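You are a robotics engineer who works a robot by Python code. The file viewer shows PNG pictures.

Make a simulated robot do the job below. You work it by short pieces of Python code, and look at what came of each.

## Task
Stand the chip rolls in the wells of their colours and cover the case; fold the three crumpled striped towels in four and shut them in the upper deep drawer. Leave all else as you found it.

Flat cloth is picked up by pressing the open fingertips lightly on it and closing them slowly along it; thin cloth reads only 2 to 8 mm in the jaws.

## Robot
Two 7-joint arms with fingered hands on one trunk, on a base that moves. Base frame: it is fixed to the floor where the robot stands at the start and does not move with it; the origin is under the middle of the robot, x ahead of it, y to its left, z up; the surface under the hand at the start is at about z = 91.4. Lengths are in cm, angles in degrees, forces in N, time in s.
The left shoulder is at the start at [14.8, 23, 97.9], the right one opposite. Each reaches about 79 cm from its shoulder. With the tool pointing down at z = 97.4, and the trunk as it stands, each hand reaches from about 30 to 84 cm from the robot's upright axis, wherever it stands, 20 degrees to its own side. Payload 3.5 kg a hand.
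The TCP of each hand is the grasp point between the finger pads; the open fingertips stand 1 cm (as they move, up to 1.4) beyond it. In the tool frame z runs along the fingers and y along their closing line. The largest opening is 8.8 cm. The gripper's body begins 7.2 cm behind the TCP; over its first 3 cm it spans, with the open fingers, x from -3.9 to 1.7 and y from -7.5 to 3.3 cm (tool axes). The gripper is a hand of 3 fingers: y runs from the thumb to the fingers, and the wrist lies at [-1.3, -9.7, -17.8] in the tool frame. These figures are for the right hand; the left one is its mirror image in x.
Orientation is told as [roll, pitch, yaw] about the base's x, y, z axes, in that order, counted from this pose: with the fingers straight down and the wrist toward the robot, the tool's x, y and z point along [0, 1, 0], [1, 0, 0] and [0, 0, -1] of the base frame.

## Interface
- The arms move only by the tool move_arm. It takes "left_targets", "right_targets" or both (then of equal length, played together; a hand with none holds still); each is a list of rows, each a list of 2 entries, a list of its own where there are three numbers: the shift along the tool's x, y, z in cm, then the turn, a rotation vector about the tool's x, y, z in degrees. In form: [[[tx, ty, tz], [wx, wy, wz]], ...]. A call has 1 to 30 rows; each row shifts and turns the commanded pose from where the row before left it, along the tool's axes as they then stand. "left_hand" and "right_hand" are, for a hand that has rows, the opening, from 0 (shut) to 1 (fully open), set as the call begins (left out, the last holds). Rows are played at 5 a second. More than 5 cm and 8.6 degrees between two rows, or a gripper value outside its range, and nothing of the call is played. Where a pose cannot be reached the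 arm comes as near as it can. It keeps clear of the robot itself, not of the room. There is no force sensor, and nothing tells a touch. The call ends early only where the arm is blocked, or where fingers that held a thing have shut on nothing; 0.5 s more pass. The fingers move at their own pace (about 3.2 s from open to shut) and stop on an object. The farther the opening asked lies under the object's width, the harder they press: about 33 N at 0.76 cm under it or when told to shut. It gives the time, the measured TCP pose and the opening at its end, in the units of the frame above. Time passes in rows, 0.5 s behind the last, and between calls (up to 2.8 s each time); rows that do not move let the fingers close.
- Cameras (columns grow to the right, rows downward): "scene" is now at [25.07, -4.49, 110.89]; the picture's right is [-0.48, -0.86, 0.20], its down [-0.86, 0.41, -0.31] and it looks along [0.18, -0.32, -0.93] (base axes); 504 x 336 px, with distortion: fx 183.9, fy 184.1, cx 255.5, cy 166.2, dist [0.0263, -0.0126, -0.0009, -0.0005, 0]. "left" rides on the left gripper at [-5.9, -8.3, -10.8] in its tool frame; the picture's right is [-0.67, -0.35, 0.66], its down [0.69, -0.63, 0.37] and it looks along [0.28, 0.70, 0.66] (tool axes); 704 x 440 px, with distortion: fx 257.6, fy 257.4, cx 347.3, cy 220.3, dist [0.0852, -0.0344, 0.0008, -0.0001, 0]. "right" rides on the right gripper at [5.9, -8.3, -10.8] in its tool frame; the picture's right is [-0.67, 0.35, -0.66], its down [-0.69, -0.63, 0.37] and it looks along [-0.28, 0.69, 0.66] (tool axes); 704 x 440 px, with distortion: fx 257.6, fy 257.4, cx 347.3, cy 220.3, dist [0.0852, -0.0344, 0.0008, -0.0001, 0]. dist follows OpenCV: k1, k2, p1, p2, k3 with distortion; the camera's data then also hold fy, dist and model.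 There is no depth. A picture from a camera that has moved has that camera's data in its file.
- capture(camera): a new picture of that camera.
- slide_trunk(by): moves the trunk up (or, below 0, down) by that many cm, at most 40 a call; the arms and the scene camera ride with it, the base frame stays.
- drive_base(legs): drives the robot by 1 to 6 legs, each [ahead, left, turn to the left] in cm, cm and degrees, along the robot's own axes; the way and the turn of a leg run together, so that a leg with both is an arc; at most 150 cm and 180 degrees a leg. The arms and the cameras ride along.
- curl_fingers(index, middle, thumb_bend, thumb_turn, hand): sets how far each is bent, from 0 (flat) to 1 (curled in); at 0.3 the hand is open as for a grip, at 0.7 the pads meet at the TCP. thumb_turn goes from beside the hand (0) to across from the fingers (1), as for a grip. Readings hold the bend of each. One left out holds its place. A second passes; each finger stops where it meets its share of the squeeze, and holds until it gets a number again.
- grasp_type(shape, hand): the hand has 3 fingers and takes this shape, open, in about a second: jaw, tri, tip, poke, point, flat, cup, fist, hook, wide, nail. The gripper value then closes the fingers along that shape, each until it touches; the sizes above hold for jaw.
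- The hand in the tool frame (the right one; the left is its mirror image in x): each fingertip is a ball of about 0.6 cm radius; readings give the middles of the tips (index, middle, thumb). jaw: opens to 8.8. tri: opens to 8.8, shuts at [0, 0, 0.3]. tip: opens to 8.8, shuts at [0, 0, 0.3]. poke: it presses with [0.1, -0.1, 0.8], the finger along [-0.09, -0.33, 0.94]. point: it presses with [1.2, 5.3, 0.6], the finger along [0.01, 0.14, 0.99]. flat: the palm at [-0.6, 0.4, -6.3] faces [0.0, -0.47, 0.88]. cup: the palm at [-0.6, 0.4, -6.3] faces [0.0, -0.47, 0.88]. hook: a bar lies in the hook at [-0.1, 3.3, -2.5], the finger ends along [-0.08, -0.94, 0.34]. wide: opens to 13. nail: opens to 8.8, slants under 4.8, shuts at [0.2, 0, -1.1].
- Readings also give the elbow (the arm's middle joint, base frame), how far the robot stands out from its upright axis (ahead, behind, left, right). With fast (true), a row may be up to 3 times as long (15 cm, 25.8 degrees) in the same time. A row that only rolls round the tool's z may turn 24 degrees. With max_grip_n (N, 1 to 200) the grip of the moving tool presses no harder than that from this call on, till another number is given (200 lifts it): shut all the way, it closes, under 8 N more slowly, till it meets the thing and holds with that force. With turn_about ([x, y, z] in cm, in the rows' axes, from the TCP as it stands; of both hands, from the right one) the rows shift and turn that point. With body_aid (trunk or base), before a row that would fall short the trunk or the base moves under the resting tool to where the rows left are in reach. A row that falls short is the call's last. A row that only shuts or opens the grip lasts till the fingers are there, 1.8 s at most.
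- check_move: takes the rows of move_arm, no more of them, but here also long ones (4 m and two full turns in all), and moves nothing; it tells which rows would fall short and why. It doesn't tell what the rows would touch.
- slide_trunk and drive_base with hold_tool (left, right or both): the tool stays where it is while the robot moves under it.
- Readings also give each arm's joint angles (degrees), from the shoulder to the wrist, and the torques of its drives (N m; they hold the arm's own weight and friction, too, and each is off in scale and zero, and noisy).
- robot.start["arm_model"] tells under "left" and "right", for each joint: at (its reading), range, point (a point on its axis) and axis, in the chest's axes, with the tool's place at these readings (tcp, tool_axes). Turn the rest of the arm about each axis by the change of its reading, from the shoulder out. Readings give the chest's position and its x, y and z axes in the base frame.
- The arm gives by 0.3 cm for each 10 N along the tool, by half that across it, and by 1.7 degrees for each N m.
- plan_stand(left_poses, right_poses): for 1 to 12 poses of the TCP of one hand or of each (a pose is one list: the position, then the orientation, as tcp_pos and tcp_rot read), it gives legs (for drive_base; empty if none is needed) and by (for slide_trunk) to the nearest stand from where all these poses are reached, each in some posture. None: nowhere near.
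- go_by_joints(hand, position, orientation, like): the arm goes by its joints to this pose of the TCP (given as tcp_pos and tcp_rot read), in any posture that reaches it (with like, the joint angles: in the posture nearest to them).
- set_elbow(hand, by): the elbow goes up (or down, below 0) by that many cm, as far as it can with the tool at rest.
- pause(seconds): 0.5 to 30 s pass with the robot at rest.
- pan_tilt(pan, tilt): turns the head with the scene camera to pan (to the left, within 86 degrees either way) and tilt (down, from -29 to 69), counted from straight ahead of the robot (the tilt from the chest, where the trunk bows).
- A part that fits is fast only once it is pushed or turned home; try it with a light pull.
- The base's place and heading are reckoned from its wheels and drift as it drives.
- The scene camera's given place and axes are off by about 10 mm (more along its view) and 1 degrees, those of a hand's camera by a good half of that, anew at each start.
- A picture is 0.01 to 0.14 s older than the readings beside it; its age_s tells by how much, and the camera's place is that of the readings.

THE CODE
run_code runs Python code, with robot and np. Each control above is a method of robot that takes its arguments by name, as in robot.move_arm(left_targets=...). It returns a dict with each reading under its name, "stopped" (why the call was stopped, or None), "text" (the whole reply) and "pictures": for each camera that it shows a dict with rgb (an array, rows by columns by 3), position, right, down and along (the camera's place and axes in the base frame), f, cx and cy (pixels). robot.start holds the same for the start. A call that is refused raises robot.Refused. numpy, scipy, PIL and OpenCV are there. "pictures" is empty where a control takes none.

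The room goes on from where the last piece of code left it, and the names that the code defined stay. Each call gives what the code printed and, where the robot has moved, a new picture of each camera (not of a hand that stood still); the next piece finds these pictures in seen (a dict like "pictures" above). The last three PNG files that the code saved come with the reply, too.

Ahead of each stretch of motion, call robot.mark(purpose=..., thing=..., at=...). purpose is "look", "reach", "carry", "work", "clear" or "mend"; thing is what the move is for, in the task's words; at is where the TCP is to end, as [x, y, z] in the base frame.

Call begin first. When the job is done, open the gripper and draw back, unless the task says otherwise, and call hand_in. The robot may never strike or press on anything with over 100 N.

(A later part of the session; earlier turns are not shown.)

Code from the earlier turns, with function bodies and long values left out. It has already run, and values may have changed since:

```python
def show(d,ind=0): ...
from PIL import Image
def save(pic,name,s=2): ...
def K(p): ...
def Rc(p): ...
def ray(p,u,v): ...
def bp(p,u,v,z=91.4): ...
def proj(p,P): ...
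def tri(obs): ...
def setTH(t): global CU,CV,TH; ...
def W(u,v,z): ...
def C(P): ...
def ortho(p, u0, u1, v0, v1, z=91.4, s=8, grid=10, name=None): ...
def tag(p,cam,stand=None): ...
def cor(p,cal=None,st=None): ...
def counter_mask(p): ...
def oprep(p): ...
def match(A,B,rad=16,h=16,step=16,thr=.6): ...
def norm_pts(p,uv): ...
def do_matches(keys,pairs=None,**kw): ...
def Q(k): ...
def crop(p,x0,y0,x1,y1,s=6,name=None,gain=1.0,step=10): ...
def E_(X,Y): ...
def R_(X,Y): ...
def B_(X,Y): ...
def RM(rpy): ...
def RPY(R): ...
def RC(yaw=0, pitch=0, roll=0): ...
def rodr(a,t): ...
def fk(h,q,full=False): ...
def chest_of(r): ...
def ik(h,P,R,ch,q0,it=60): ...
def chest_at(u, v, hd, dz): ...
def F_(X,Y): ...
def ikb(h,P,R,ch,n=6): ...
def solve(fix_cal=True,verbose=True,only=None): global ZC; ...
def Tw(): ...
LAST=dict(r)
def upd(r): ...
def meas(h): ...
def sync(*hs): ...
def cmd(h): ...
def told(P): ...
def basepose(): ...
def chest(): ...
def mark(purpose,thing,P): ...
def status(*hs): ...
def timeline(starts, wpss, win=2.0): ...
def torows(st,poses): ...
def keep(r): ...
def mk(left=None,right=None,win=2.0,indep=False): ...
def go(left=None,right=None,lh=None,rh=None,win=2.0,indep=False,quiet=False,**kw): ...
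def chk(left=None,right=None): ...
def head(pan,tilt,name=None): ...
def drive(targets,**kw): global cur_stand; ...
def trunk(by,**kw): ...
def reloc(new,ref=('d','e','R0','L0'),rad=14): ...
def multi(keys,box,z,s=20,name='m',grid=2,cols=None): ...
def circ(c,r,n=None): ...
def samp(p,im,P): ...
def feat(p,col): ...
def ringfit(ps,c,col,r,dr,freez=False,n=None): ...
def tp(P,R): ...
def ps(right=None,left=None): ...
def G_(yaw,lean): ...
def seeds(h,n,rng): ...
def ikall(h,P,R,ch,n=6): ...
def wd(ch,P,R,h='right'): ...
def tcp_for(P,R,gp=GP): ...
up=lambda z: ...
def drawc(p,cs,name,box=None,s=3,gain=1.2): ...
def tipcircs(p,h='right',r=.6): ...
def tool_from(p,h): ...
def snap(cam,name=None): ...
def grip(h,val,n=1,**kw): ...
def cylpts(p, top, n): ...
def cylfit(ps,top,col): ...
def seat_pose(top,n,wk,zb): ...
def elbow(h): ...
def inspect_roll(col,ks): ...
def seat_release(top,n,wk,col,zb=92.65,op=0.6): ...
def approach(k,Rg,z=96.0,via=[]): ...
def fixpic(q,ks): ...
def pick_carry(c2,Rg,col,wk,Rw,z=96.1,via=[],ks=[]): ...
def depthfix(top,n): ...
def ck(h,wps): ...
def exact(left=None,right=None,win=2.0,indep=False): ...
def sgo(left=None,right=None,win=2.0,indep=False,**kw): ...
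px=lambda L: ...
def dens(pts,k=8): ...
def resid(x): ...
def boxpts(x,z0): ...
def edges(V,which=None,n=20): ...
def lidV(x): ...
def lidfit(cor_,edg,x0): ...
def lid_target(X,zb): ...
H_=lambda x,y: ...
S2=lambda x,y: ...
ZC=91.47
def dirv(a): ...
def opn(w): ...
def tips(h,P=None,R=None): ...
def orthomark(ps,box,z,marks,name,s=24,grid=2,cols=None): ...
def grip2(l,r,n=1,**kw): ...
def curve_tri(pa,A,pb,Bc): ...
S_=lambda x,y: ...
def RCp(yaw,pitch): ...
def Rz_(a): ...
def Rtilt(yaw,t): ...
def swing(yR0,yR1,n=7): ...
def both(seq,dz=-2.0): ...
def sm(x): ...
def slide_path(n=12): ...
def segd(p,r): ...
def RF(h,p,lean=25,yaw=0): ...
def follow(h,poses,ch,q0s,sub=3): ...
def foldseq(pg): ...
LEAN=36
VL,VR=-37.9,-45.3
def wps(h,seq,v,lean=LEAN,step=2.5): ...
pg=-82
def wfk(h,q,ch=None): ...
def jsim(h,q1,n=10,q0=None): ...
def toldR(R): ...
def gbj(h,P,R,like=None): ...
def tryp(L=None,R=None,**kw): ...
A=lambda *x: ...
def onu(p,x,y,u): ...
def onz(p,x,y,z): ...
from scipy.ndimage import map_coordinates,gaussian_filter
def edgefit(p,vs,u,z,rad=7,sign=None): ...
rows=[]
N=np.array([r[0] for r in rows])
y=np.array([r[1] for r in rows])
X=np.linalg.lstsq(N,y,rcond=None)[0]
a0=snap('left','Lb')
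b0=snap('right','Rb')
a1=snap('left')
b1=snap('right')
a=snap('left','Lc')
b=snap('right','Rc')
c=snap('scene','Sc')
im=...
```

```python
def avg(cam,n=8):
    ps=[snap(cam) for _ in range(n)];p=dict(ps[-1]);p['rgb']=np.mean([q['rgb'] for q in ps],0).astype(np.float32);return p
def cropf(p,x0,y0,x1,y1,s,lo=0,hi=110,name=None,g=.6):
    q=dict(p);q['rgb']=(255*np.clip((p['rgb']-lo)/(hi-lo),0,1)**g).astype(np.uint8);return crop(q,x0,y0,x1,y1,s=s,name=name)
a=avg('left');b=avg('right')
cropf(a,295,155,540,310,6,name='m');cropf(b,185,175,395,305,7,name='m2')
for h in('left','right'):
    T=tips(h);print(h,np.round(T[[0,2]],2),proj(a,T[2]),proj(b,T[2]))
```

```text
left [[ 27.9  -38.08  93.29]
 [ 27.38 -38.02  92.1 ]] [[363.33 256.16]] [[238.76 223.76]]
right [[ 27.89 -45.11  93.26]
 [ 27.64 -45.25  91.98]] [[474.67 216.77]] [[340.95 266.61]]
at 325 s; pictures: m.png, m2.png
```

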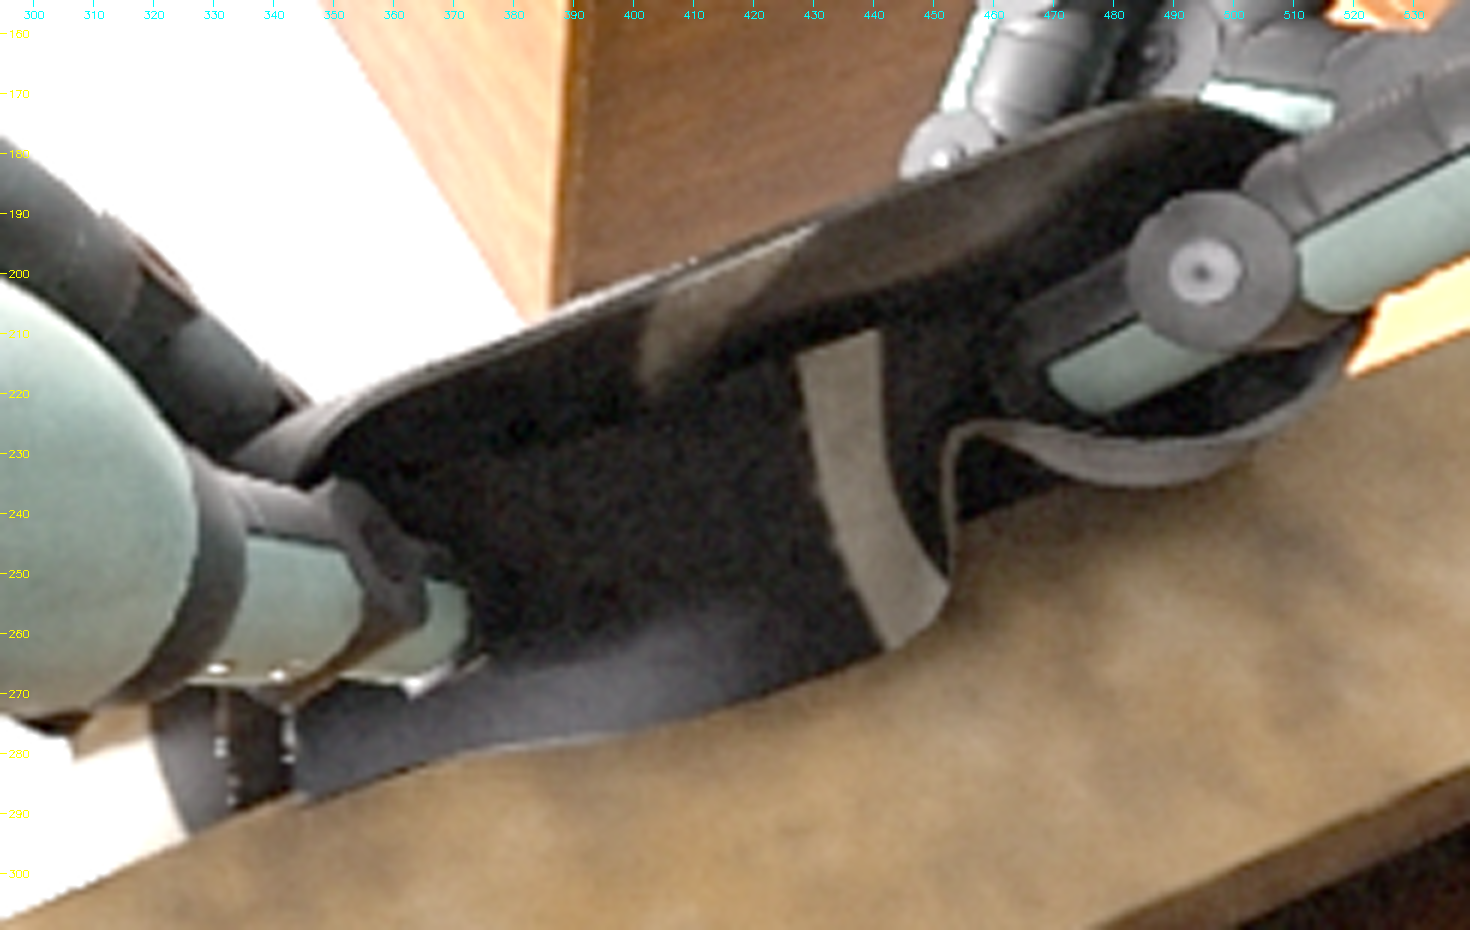

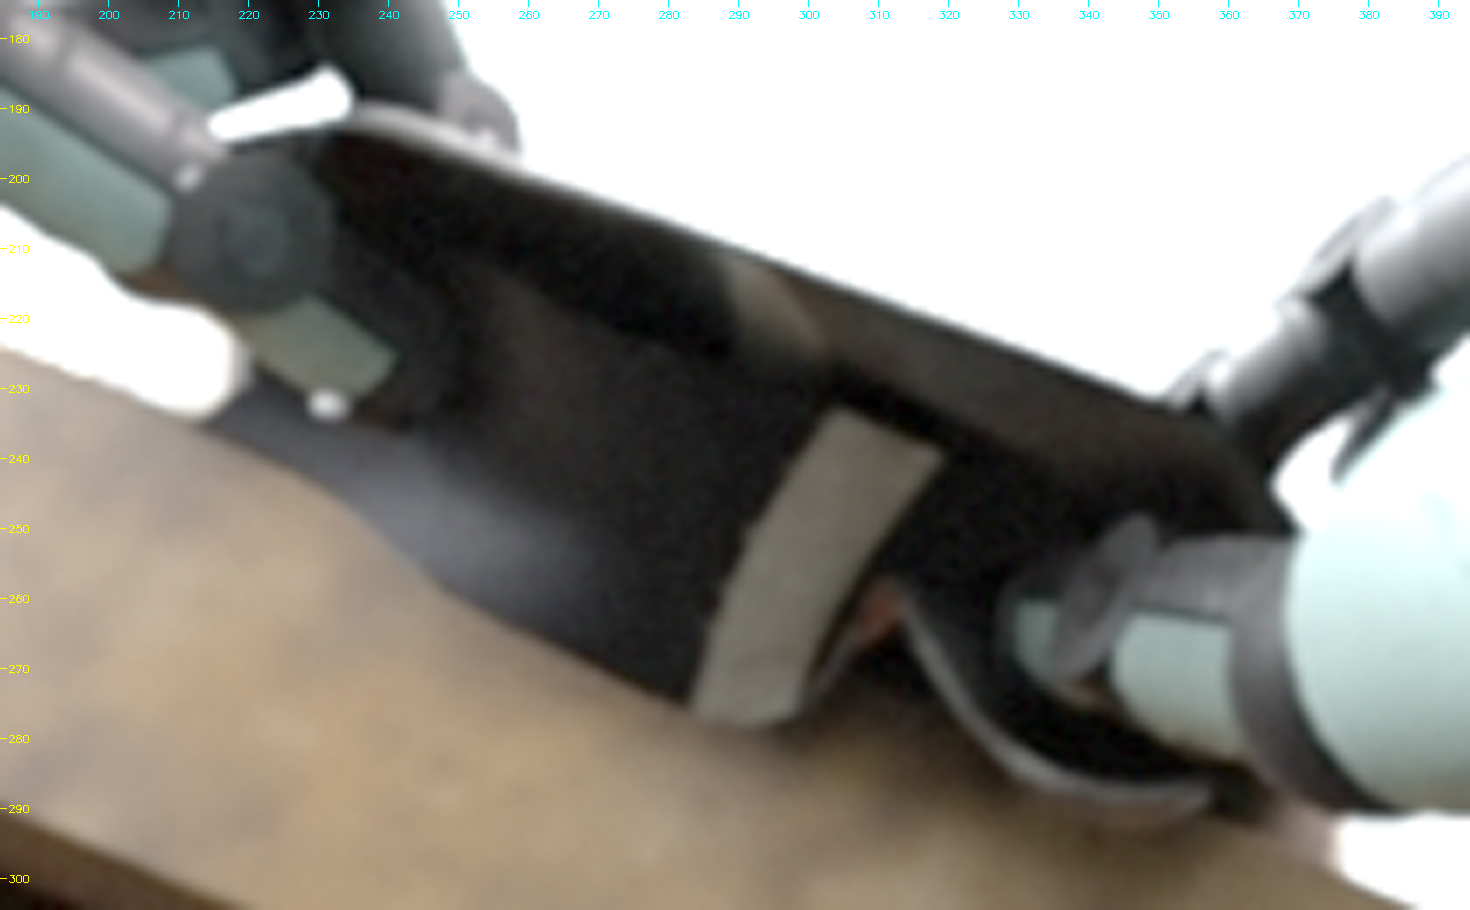

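```python
mark('mend','dark striped towel, lower layer missed',A(26.3,VR,89.4))
go(left=[(A(26.3,VL,89.4),RF('left',pg,LEAN),.35,8)],right=[(A(26.3,VR,89.4),RF('right',pg,LEAN),.35,8)],lh=opn(7.5),rh=opn(7.5))
a=avg('left',4);b=avg('right',4);c=snap('scene','Sc')
cropf(a,315,155,560,340,5,name='m',hi=170);cropf(b,175,175,395,345,6,name='m2',hi=170);crop(c,195,170,300,260,s=9,gain=1.6,name='m3')
print(LAST['left_fingertips'],LAST['right_fingertips'])
```

```text
left P [ 26.31 -37.85  89.43] rpy [-36.3  -81.9    0.31] w 7.53 cmd-meas [-0.01 -0.05 -0.03] q [ -6   7 -17 112 -36  35  31]
right P [ 26.31 -45.23  89.3 ] rpy [ 38.3  -81.9   -2.39] w 7.39 cmd-meas [-0.01 -0.07  0.1 ] q [  60   38 -103  109  -51 -105  163]
[[0.04, 4.35, 0.29], [0.83, -0.31, -3.99], [0.0, -4.43, 0.29]] [[0.01, 4.29, 0.24], [-0.65, -0.32, -3.84], [0.06, -4.35, 0.21]]
at 328 s; pictures: scene, right, left, m.png, m2.png, m3.png
```

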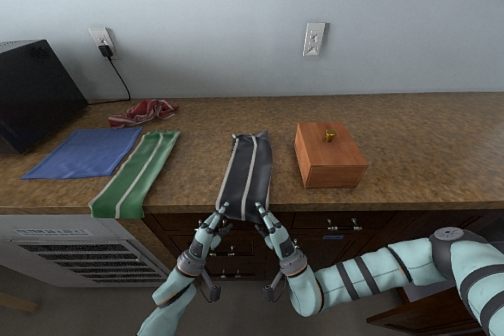

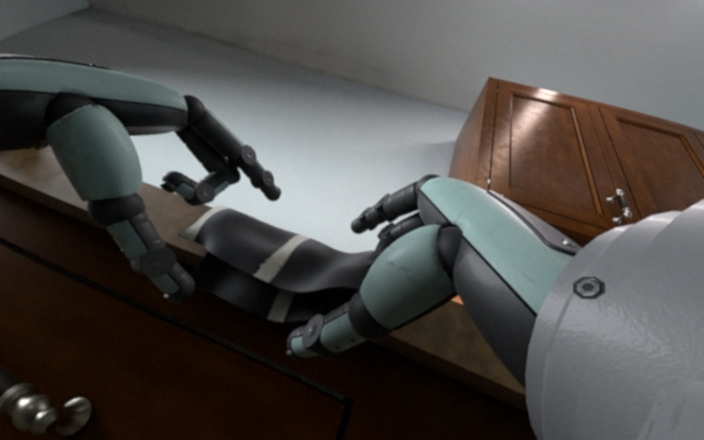

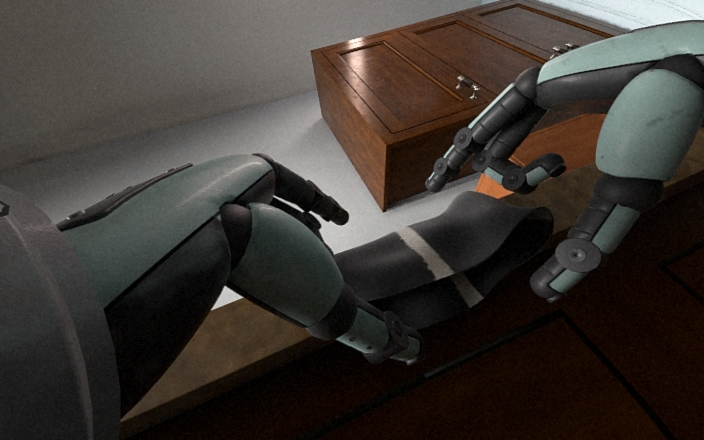

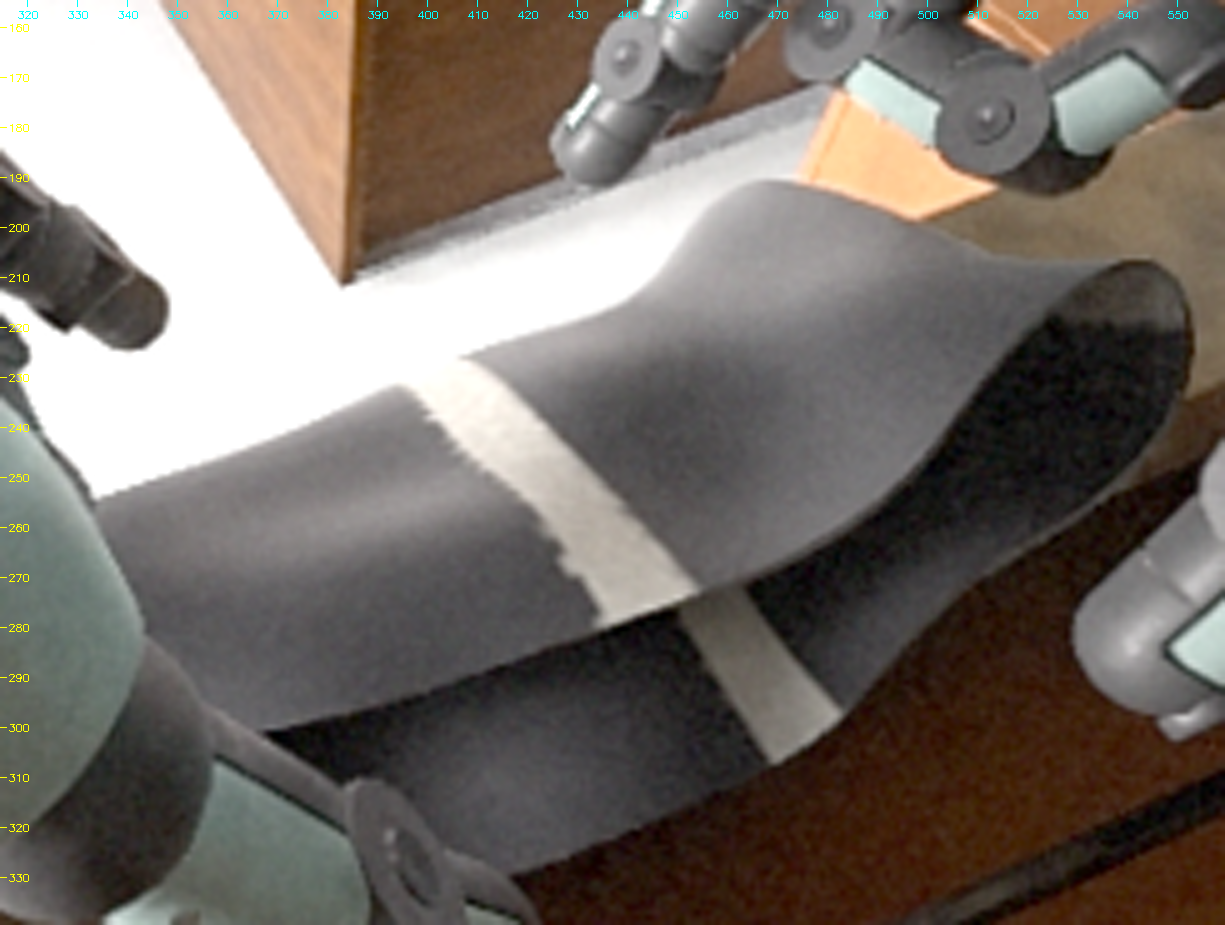

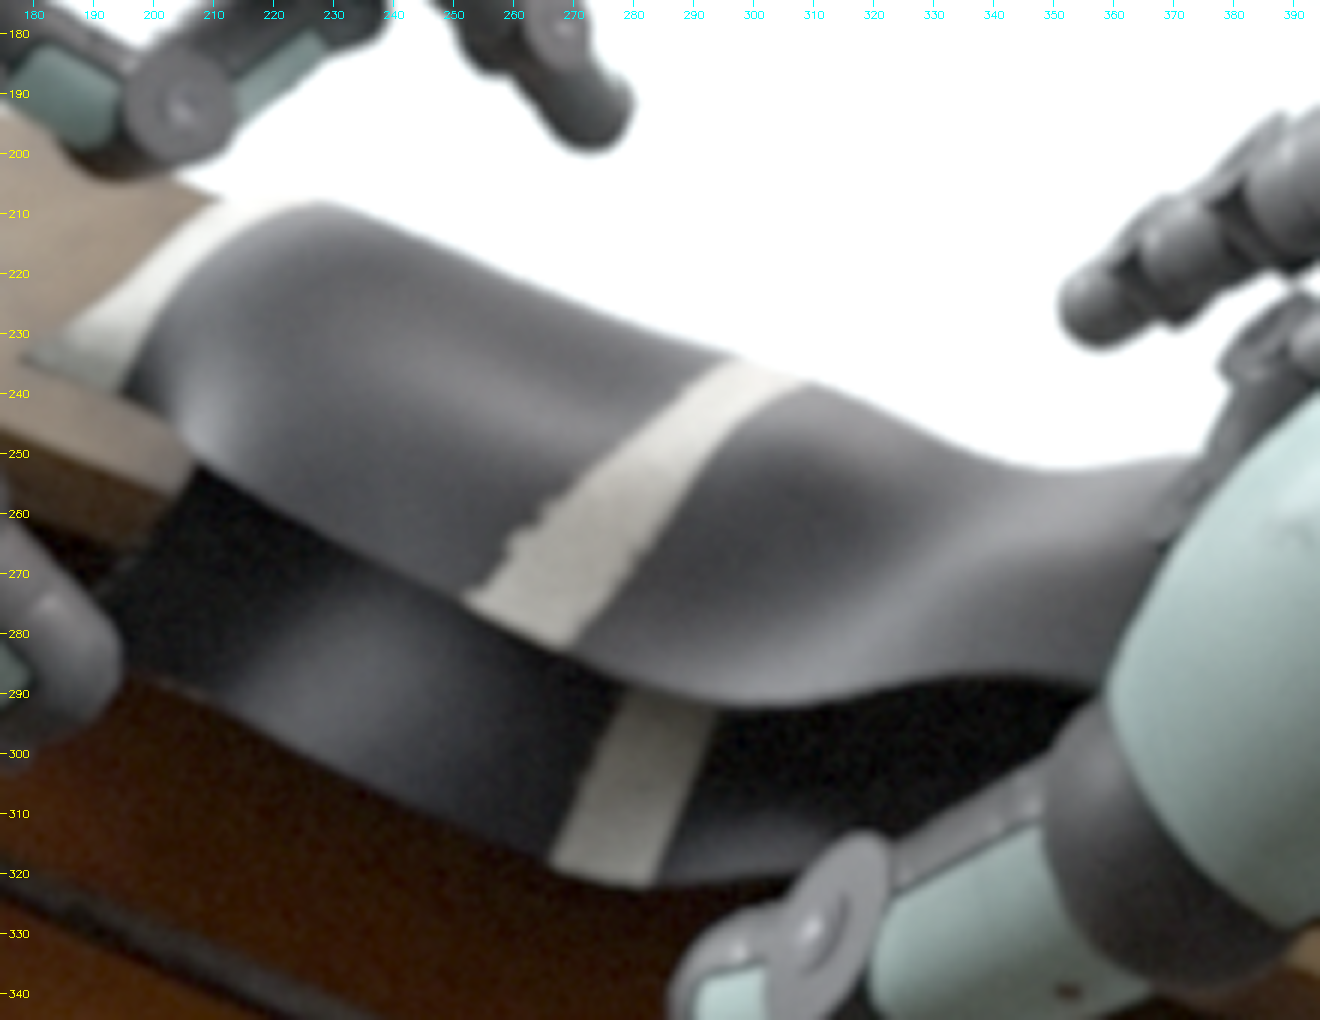

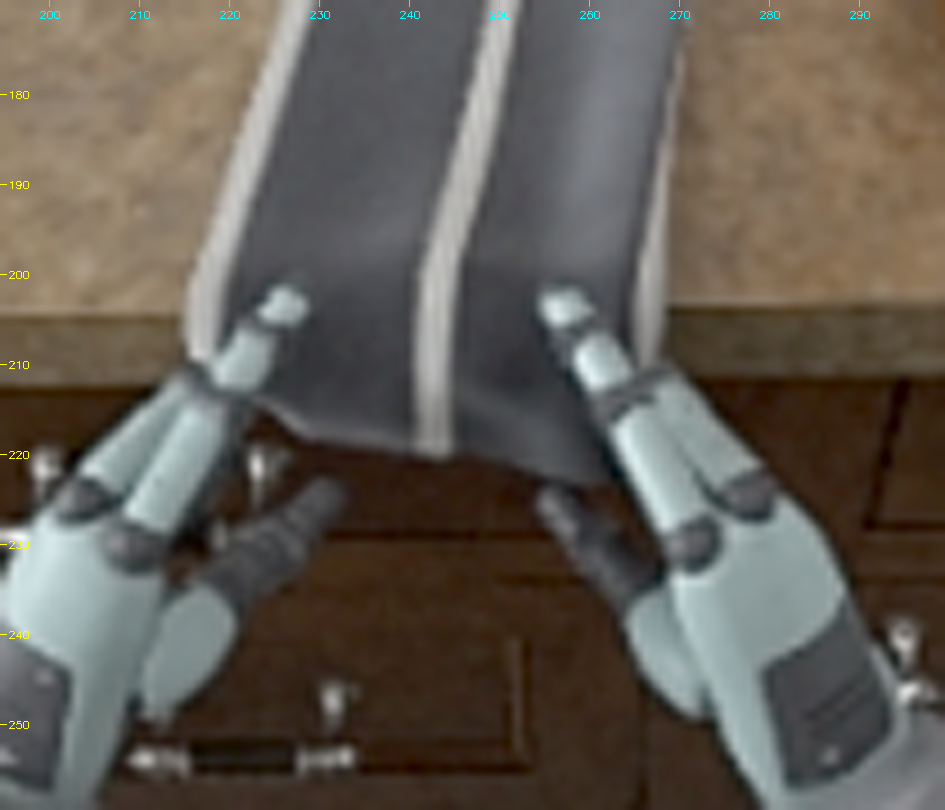

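```python
for nm,o in [('low stripe',[(a,476,302.5),(b,274.5,320.5)]),('top stripe',[(a,444,276.5),(b,260,278.5)])]:
    X,e=tri(o);print(nm,X,np.round(e,2))
print('low corner',[onu(b,187,281,u) for u in(27,27.5)],'top corner',[onu(b,178,234,u) for u in(26.5,27.5)],'crease',[onu(a,551,212,u) for u in(24.5,25.5)])
THB=A(0,-4.4,.27)
def thumbw(h,seq,v,pitch=pg,step=1.0): 
    R=RF(h,pitch,LEAN);return [(A(u,v,z)-R@THB,R,s) for u,z,s in seq]
VL,VR=-39.0,-44.9
sc=[(26.6,84.6,1.0),(29.1,84.6,1.0),(29.0,85.5,.6),(27.7,86.8,.45),(27.6,88.3,.5)]
print([np.round(w[0],1) for w in thumbw('left',sc,VL)]);tryp(thumbw('left',sc,VL),thumbw('right',sc,VR))
```

```text
low stripe [ 28.12 -42.74  85.63] [0.04 0.04]
top stripe [ 26.31 -41.28  86.97] [0.04 0.04]
low corner [array([ 27.  , -37.37,  85.49]), array([ 27.5 , -37.05,  85.59])] top corner [array([ 26.5 , -35.11,  87.66]), array([ 27.5 , -34.29,  88.02])] crease [array([ 24.5 , -46.97,  87.35]), array([ 25.5 , -48.02,  87.75])]
[array([ 27. , -38.8,  89. ]), array([ 29.5, -38.8,  89. ]), array([ 29.4, -38.8,  89.9]), array([ 28.1, -38.8,  91.2]), array([ 28. , -38.8,  92.7])]
15 15 every row is in reach
at 328 s; pictures: scene
```

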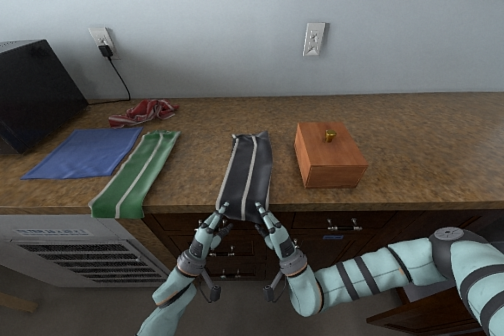

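```python
THB=A(0,-4.85,.15)
sc=[(26.6,84.2,1.0),(29.3,84.2,1.0),(29.2,85.2,.6),(27.6,86.2,.5),(26.4,87.4,.5),(25.9,88.4,.5)]
sgo(left=thumbw('left',sc[:2],VL),right=thumbw('right',sc[:2],VR),lh=opn(8.6),rh=opn(8.6),win=1.0)
a0=avg('left',3);b0=avg('right',3);print(np.round(tips('left')[[0,2]],2),np.round(tips('right')[[0,2]],2))
sgo(left=thumbw('left',sc[2:],VL),right=thumbw('right',sc[2:],VR),win=1.0)
a=avg('left',4);b=avg('right',4);c=snap('scene','Sc');print(np.round(tips('left')[[0,2]],2),np.round(tips('right')[[0,2]],2))
im=np.concatenate([np.concatenate([cropf(x,320,190,620,400,2.7,hi=150),cropf(y,100,190,400,400,2.7,hi=150)],1) for x,y in((a0,b0),(a,b))],0);Image.fromarray(im).save('m.png')
crop(c,195,170,300,260,s=9,gain=1.6,name='m3')
```

```text
left P [ 28.95 -38.75  89.35] rpy [-37.2  -82.8    1.61] w 8.18 cmd-meas [ 0.9  -0.16 -0.33] q [  0   5 -16 105 -35  35  30]
right P [ 29.   -44.96  89.24] rpy [ 39.4  -82.6   -3.69] w 7.78 cmd-meas [ 0.85 -0.03 -0.22] q [  60   37  -99  103  -53 -100  166]
[[ 29.67 -38.92  93.96]
 [ 28.48 -39.    84.29]] [[ 29.87 -45.07  93.81]
 [ 28.52 -45.05  84.2 ]]
left P [ 26.47 -38.85  93.22] rpy [-36.2  -81.9    0.21] w 8.2 cmd-meas [-0.01 -0.07 -0.  ] q [ -5   8 -19 118 -34  25  35]
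right P [ 26.49 -44.93  93.13] rpy [ 38.3  -81.9   -2.39] w 7.79 cmd-meas [-0.04 -0.06  0.09] q [  62   41 -100  116  -50 -101  157]
[[ 27.27 -38.98  97.78]
 [ 25.92 -39.04  88.14]] [[ 27.43 -45.03  97.67]
 [ 25.93 -45.03  88.08]]
at 335 s; pictures: scene, right, left, m.png, m3.png
```

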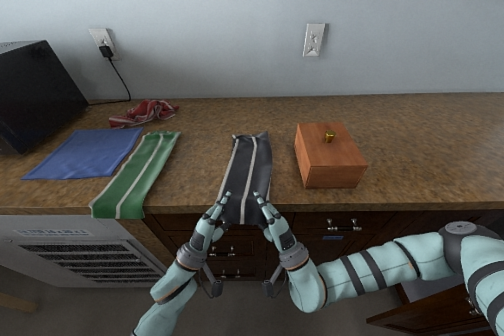

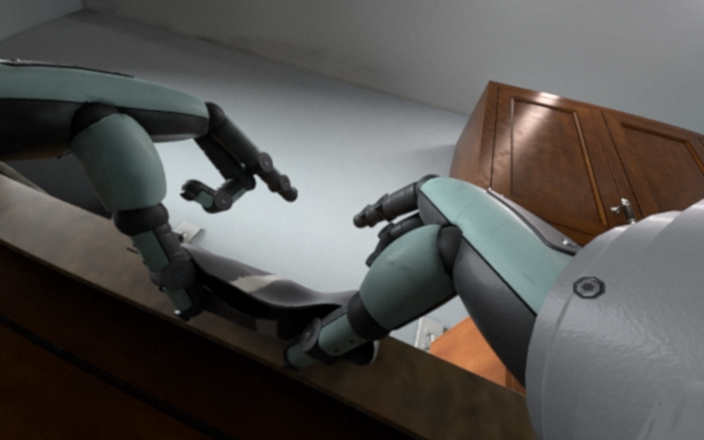

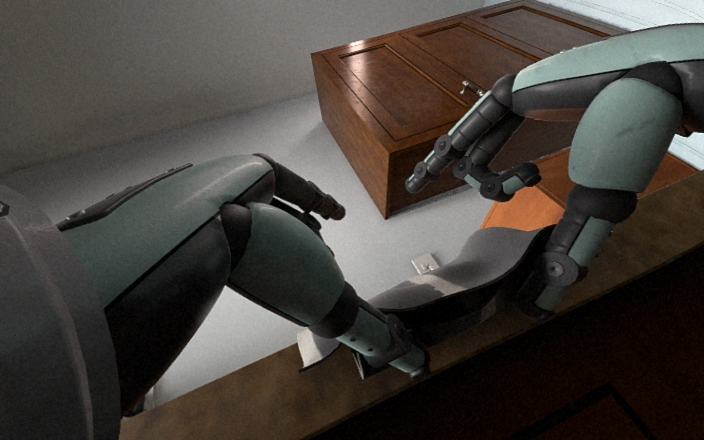

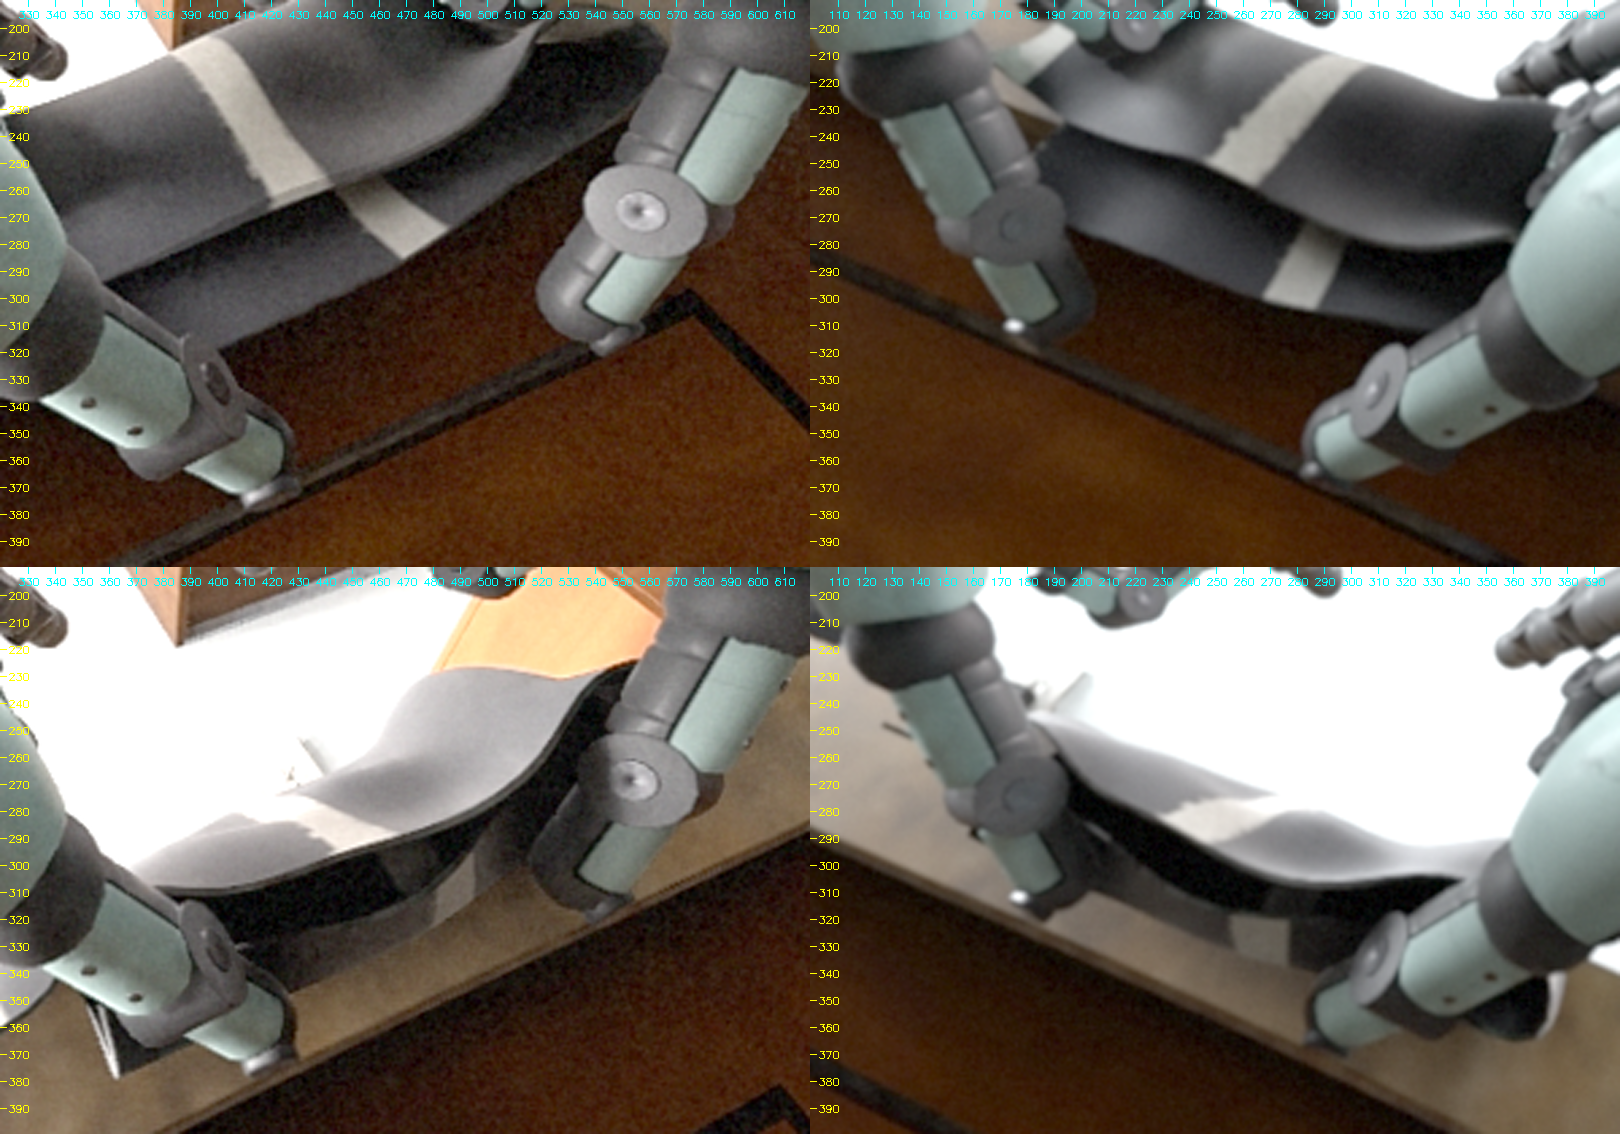

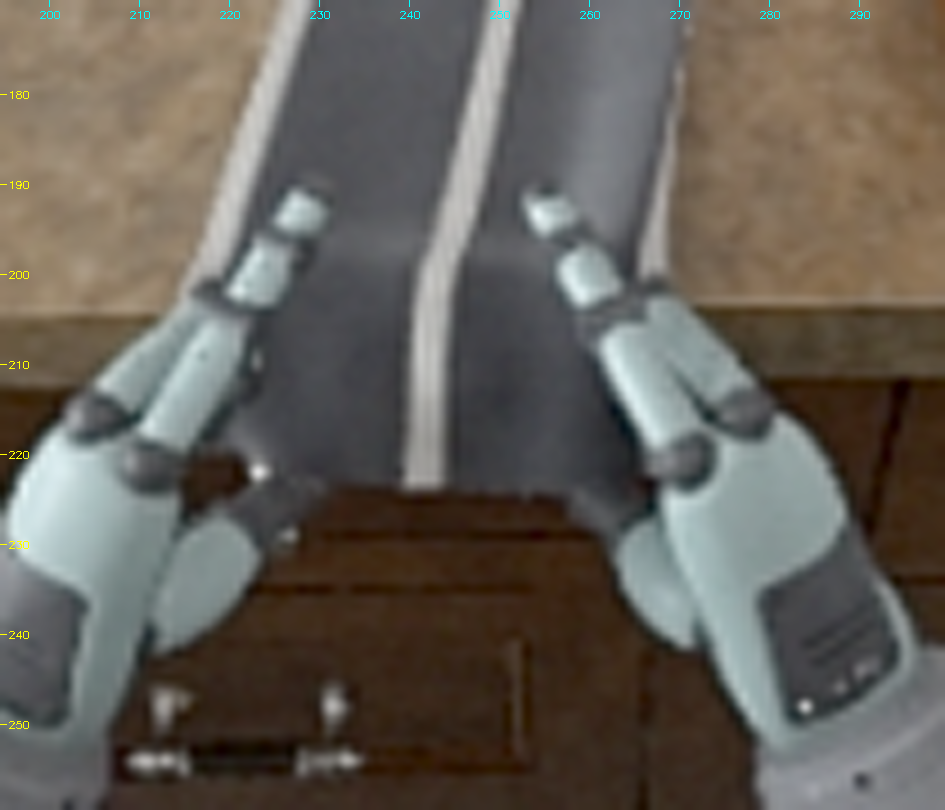

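```python
cropf(a,340,230,580,390,6,hi=110,name='m');cropf(b,150,230,390,390,6,hi=110,name='m2')
for h in('left','right'):
    T=tips(h);print(h,proj(a,T[2]),proj(b,T[2]))
```

```text
left [[417.04 355.39]] [[193.05 305.86]]
right [[538.77 301.1 ]] [[301.65 355.22]]
at 335 s; pictures: m.png, m2.png
```

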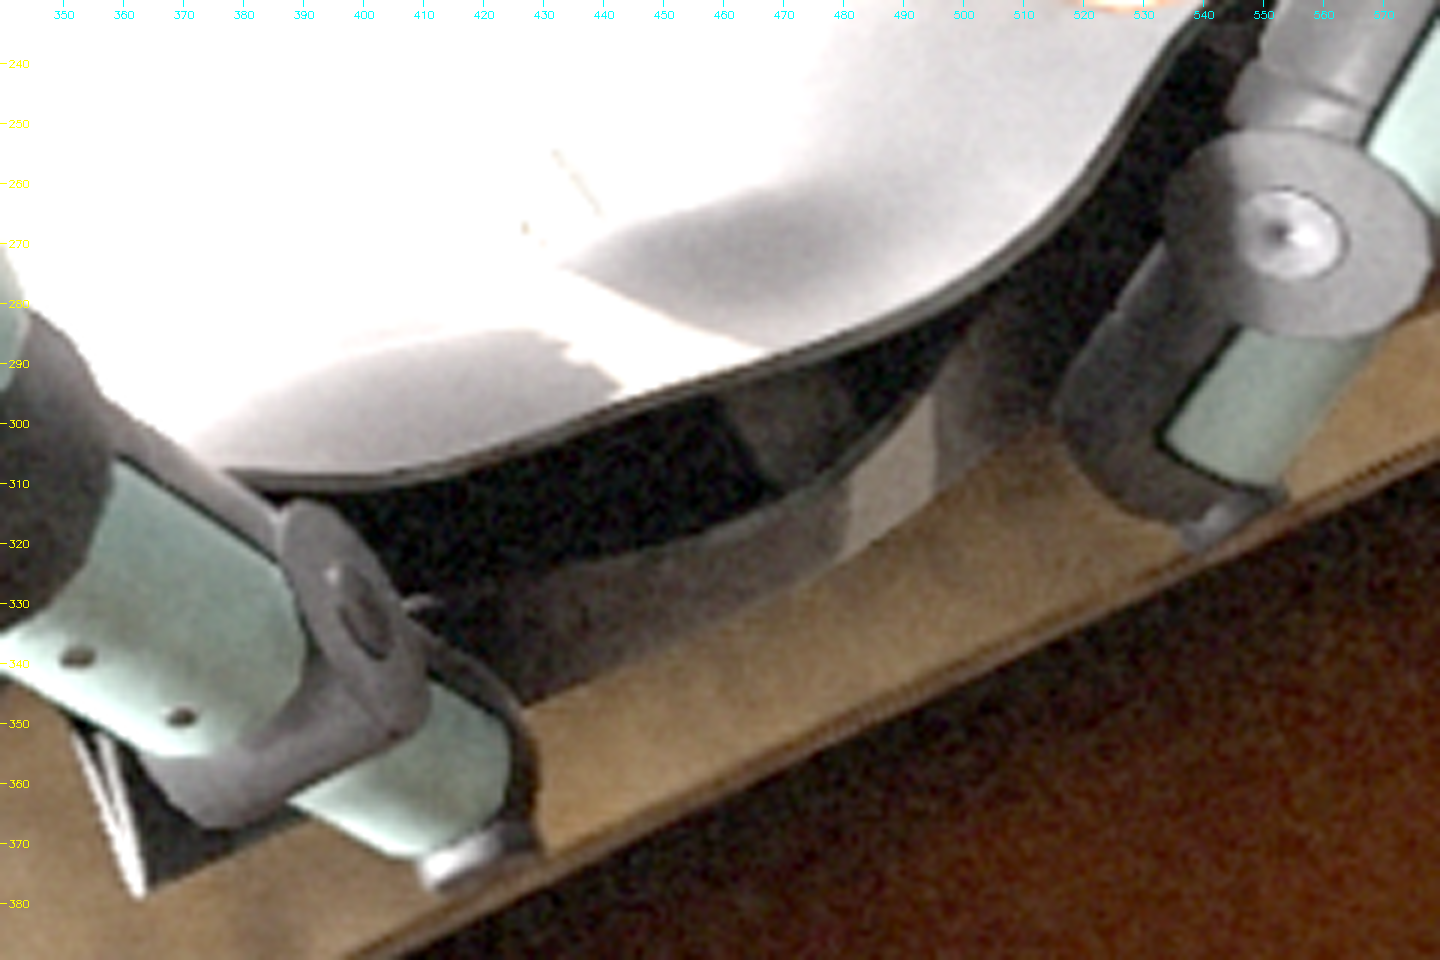

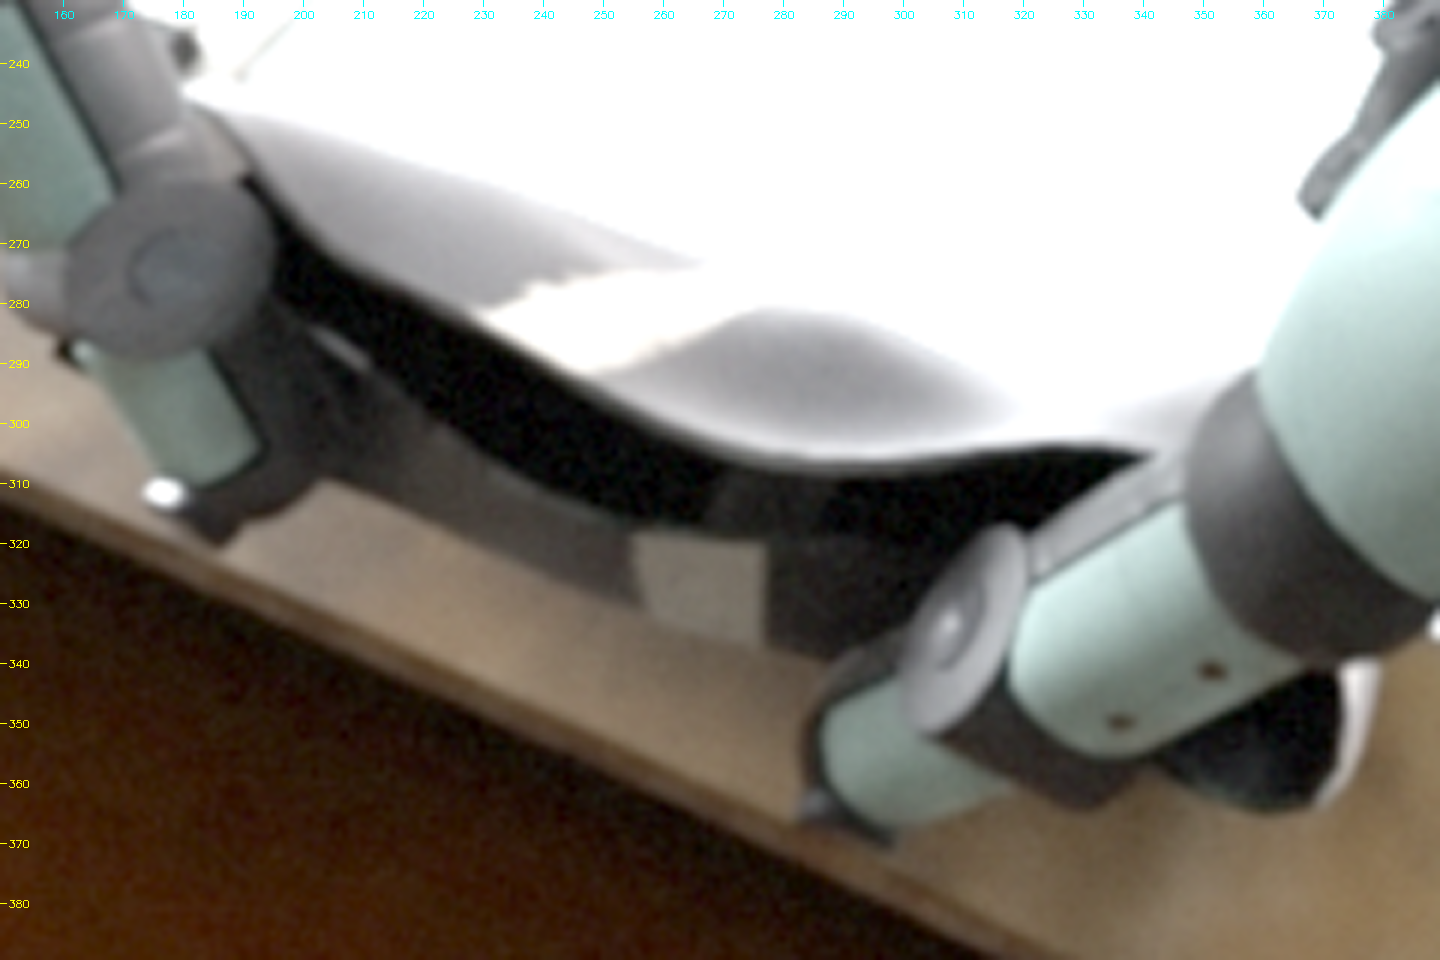

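```python
print(tri([(a,487.5,301),(b,266,319)]),tri([(a,455,291.5),(b,239,287)]))
go(left=[(A(26.0,VL,92.0),RF('left',pg,LEAN),.3,10)],right=[(A(26.0,VR,92.0),RF('right',pg,LEAN),.3,10)],lh=0,rh=0,max_grip_n=10)
if max(LAST['left_grip_width'],LAST['right_grip_width'])>1.2: grip2(0,0,max_grip_n=10)
a=avg('left',4);b=avg('right',4);c=snap('scene','Sc');print(np.round(tips('left')[[0,2]],2),np.round(tips('right')[[0,2]],2))
cropf(a,290,160,540,340,6,hi=120,name='m');cropf(b,170,170,400,330,6,hi=120,name='m2');crop(c,195,170,300,260,s=9,gain=1.6,name='m3')
```

```text
(array([ 25.42, -42.8 ,  88.79]), [0.013186750578448182, 0.013186750578445636]) (array([ 24.19, -41.27,  89.35]), [0.018518459230114394, 0.018518459230077333])
left P [ 26.   -38.91  91.98] rpy [-36.3  -81.9    0.21] w 3.21 cmd-meas [ 0.   -0.09  0.02] q [ -6   7 -19 116 -35  28  33]
right P [ 26.09 -44.79  91.89] rpy [ 38.4  -81.9   -2.49] w 0.0 cmd-meas [-0.09 -0.11  0.11] q [  60   40 -100  114  -52 -101  158]
left w 3.2 [[-0.15, 2.7, 0.62], [0.8, 0.13, -4.55], [-0.28, 1.2, -0.06]]
right w 0.0 [[0.18, 0.27, 0.37], [-0.71, -0.23, -4.98], [0.01, -0.77, 0.45]]
[[ 26.8  -39.39  94.39]
 [ 25.97 -39.1   93.  ]] [[ 26.37 -44.55  91.96]
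 [ 26.39 -44.64  90.91]]
at 345 s; pictures: scene, right, left, m.png, m2.png, m3.png
```

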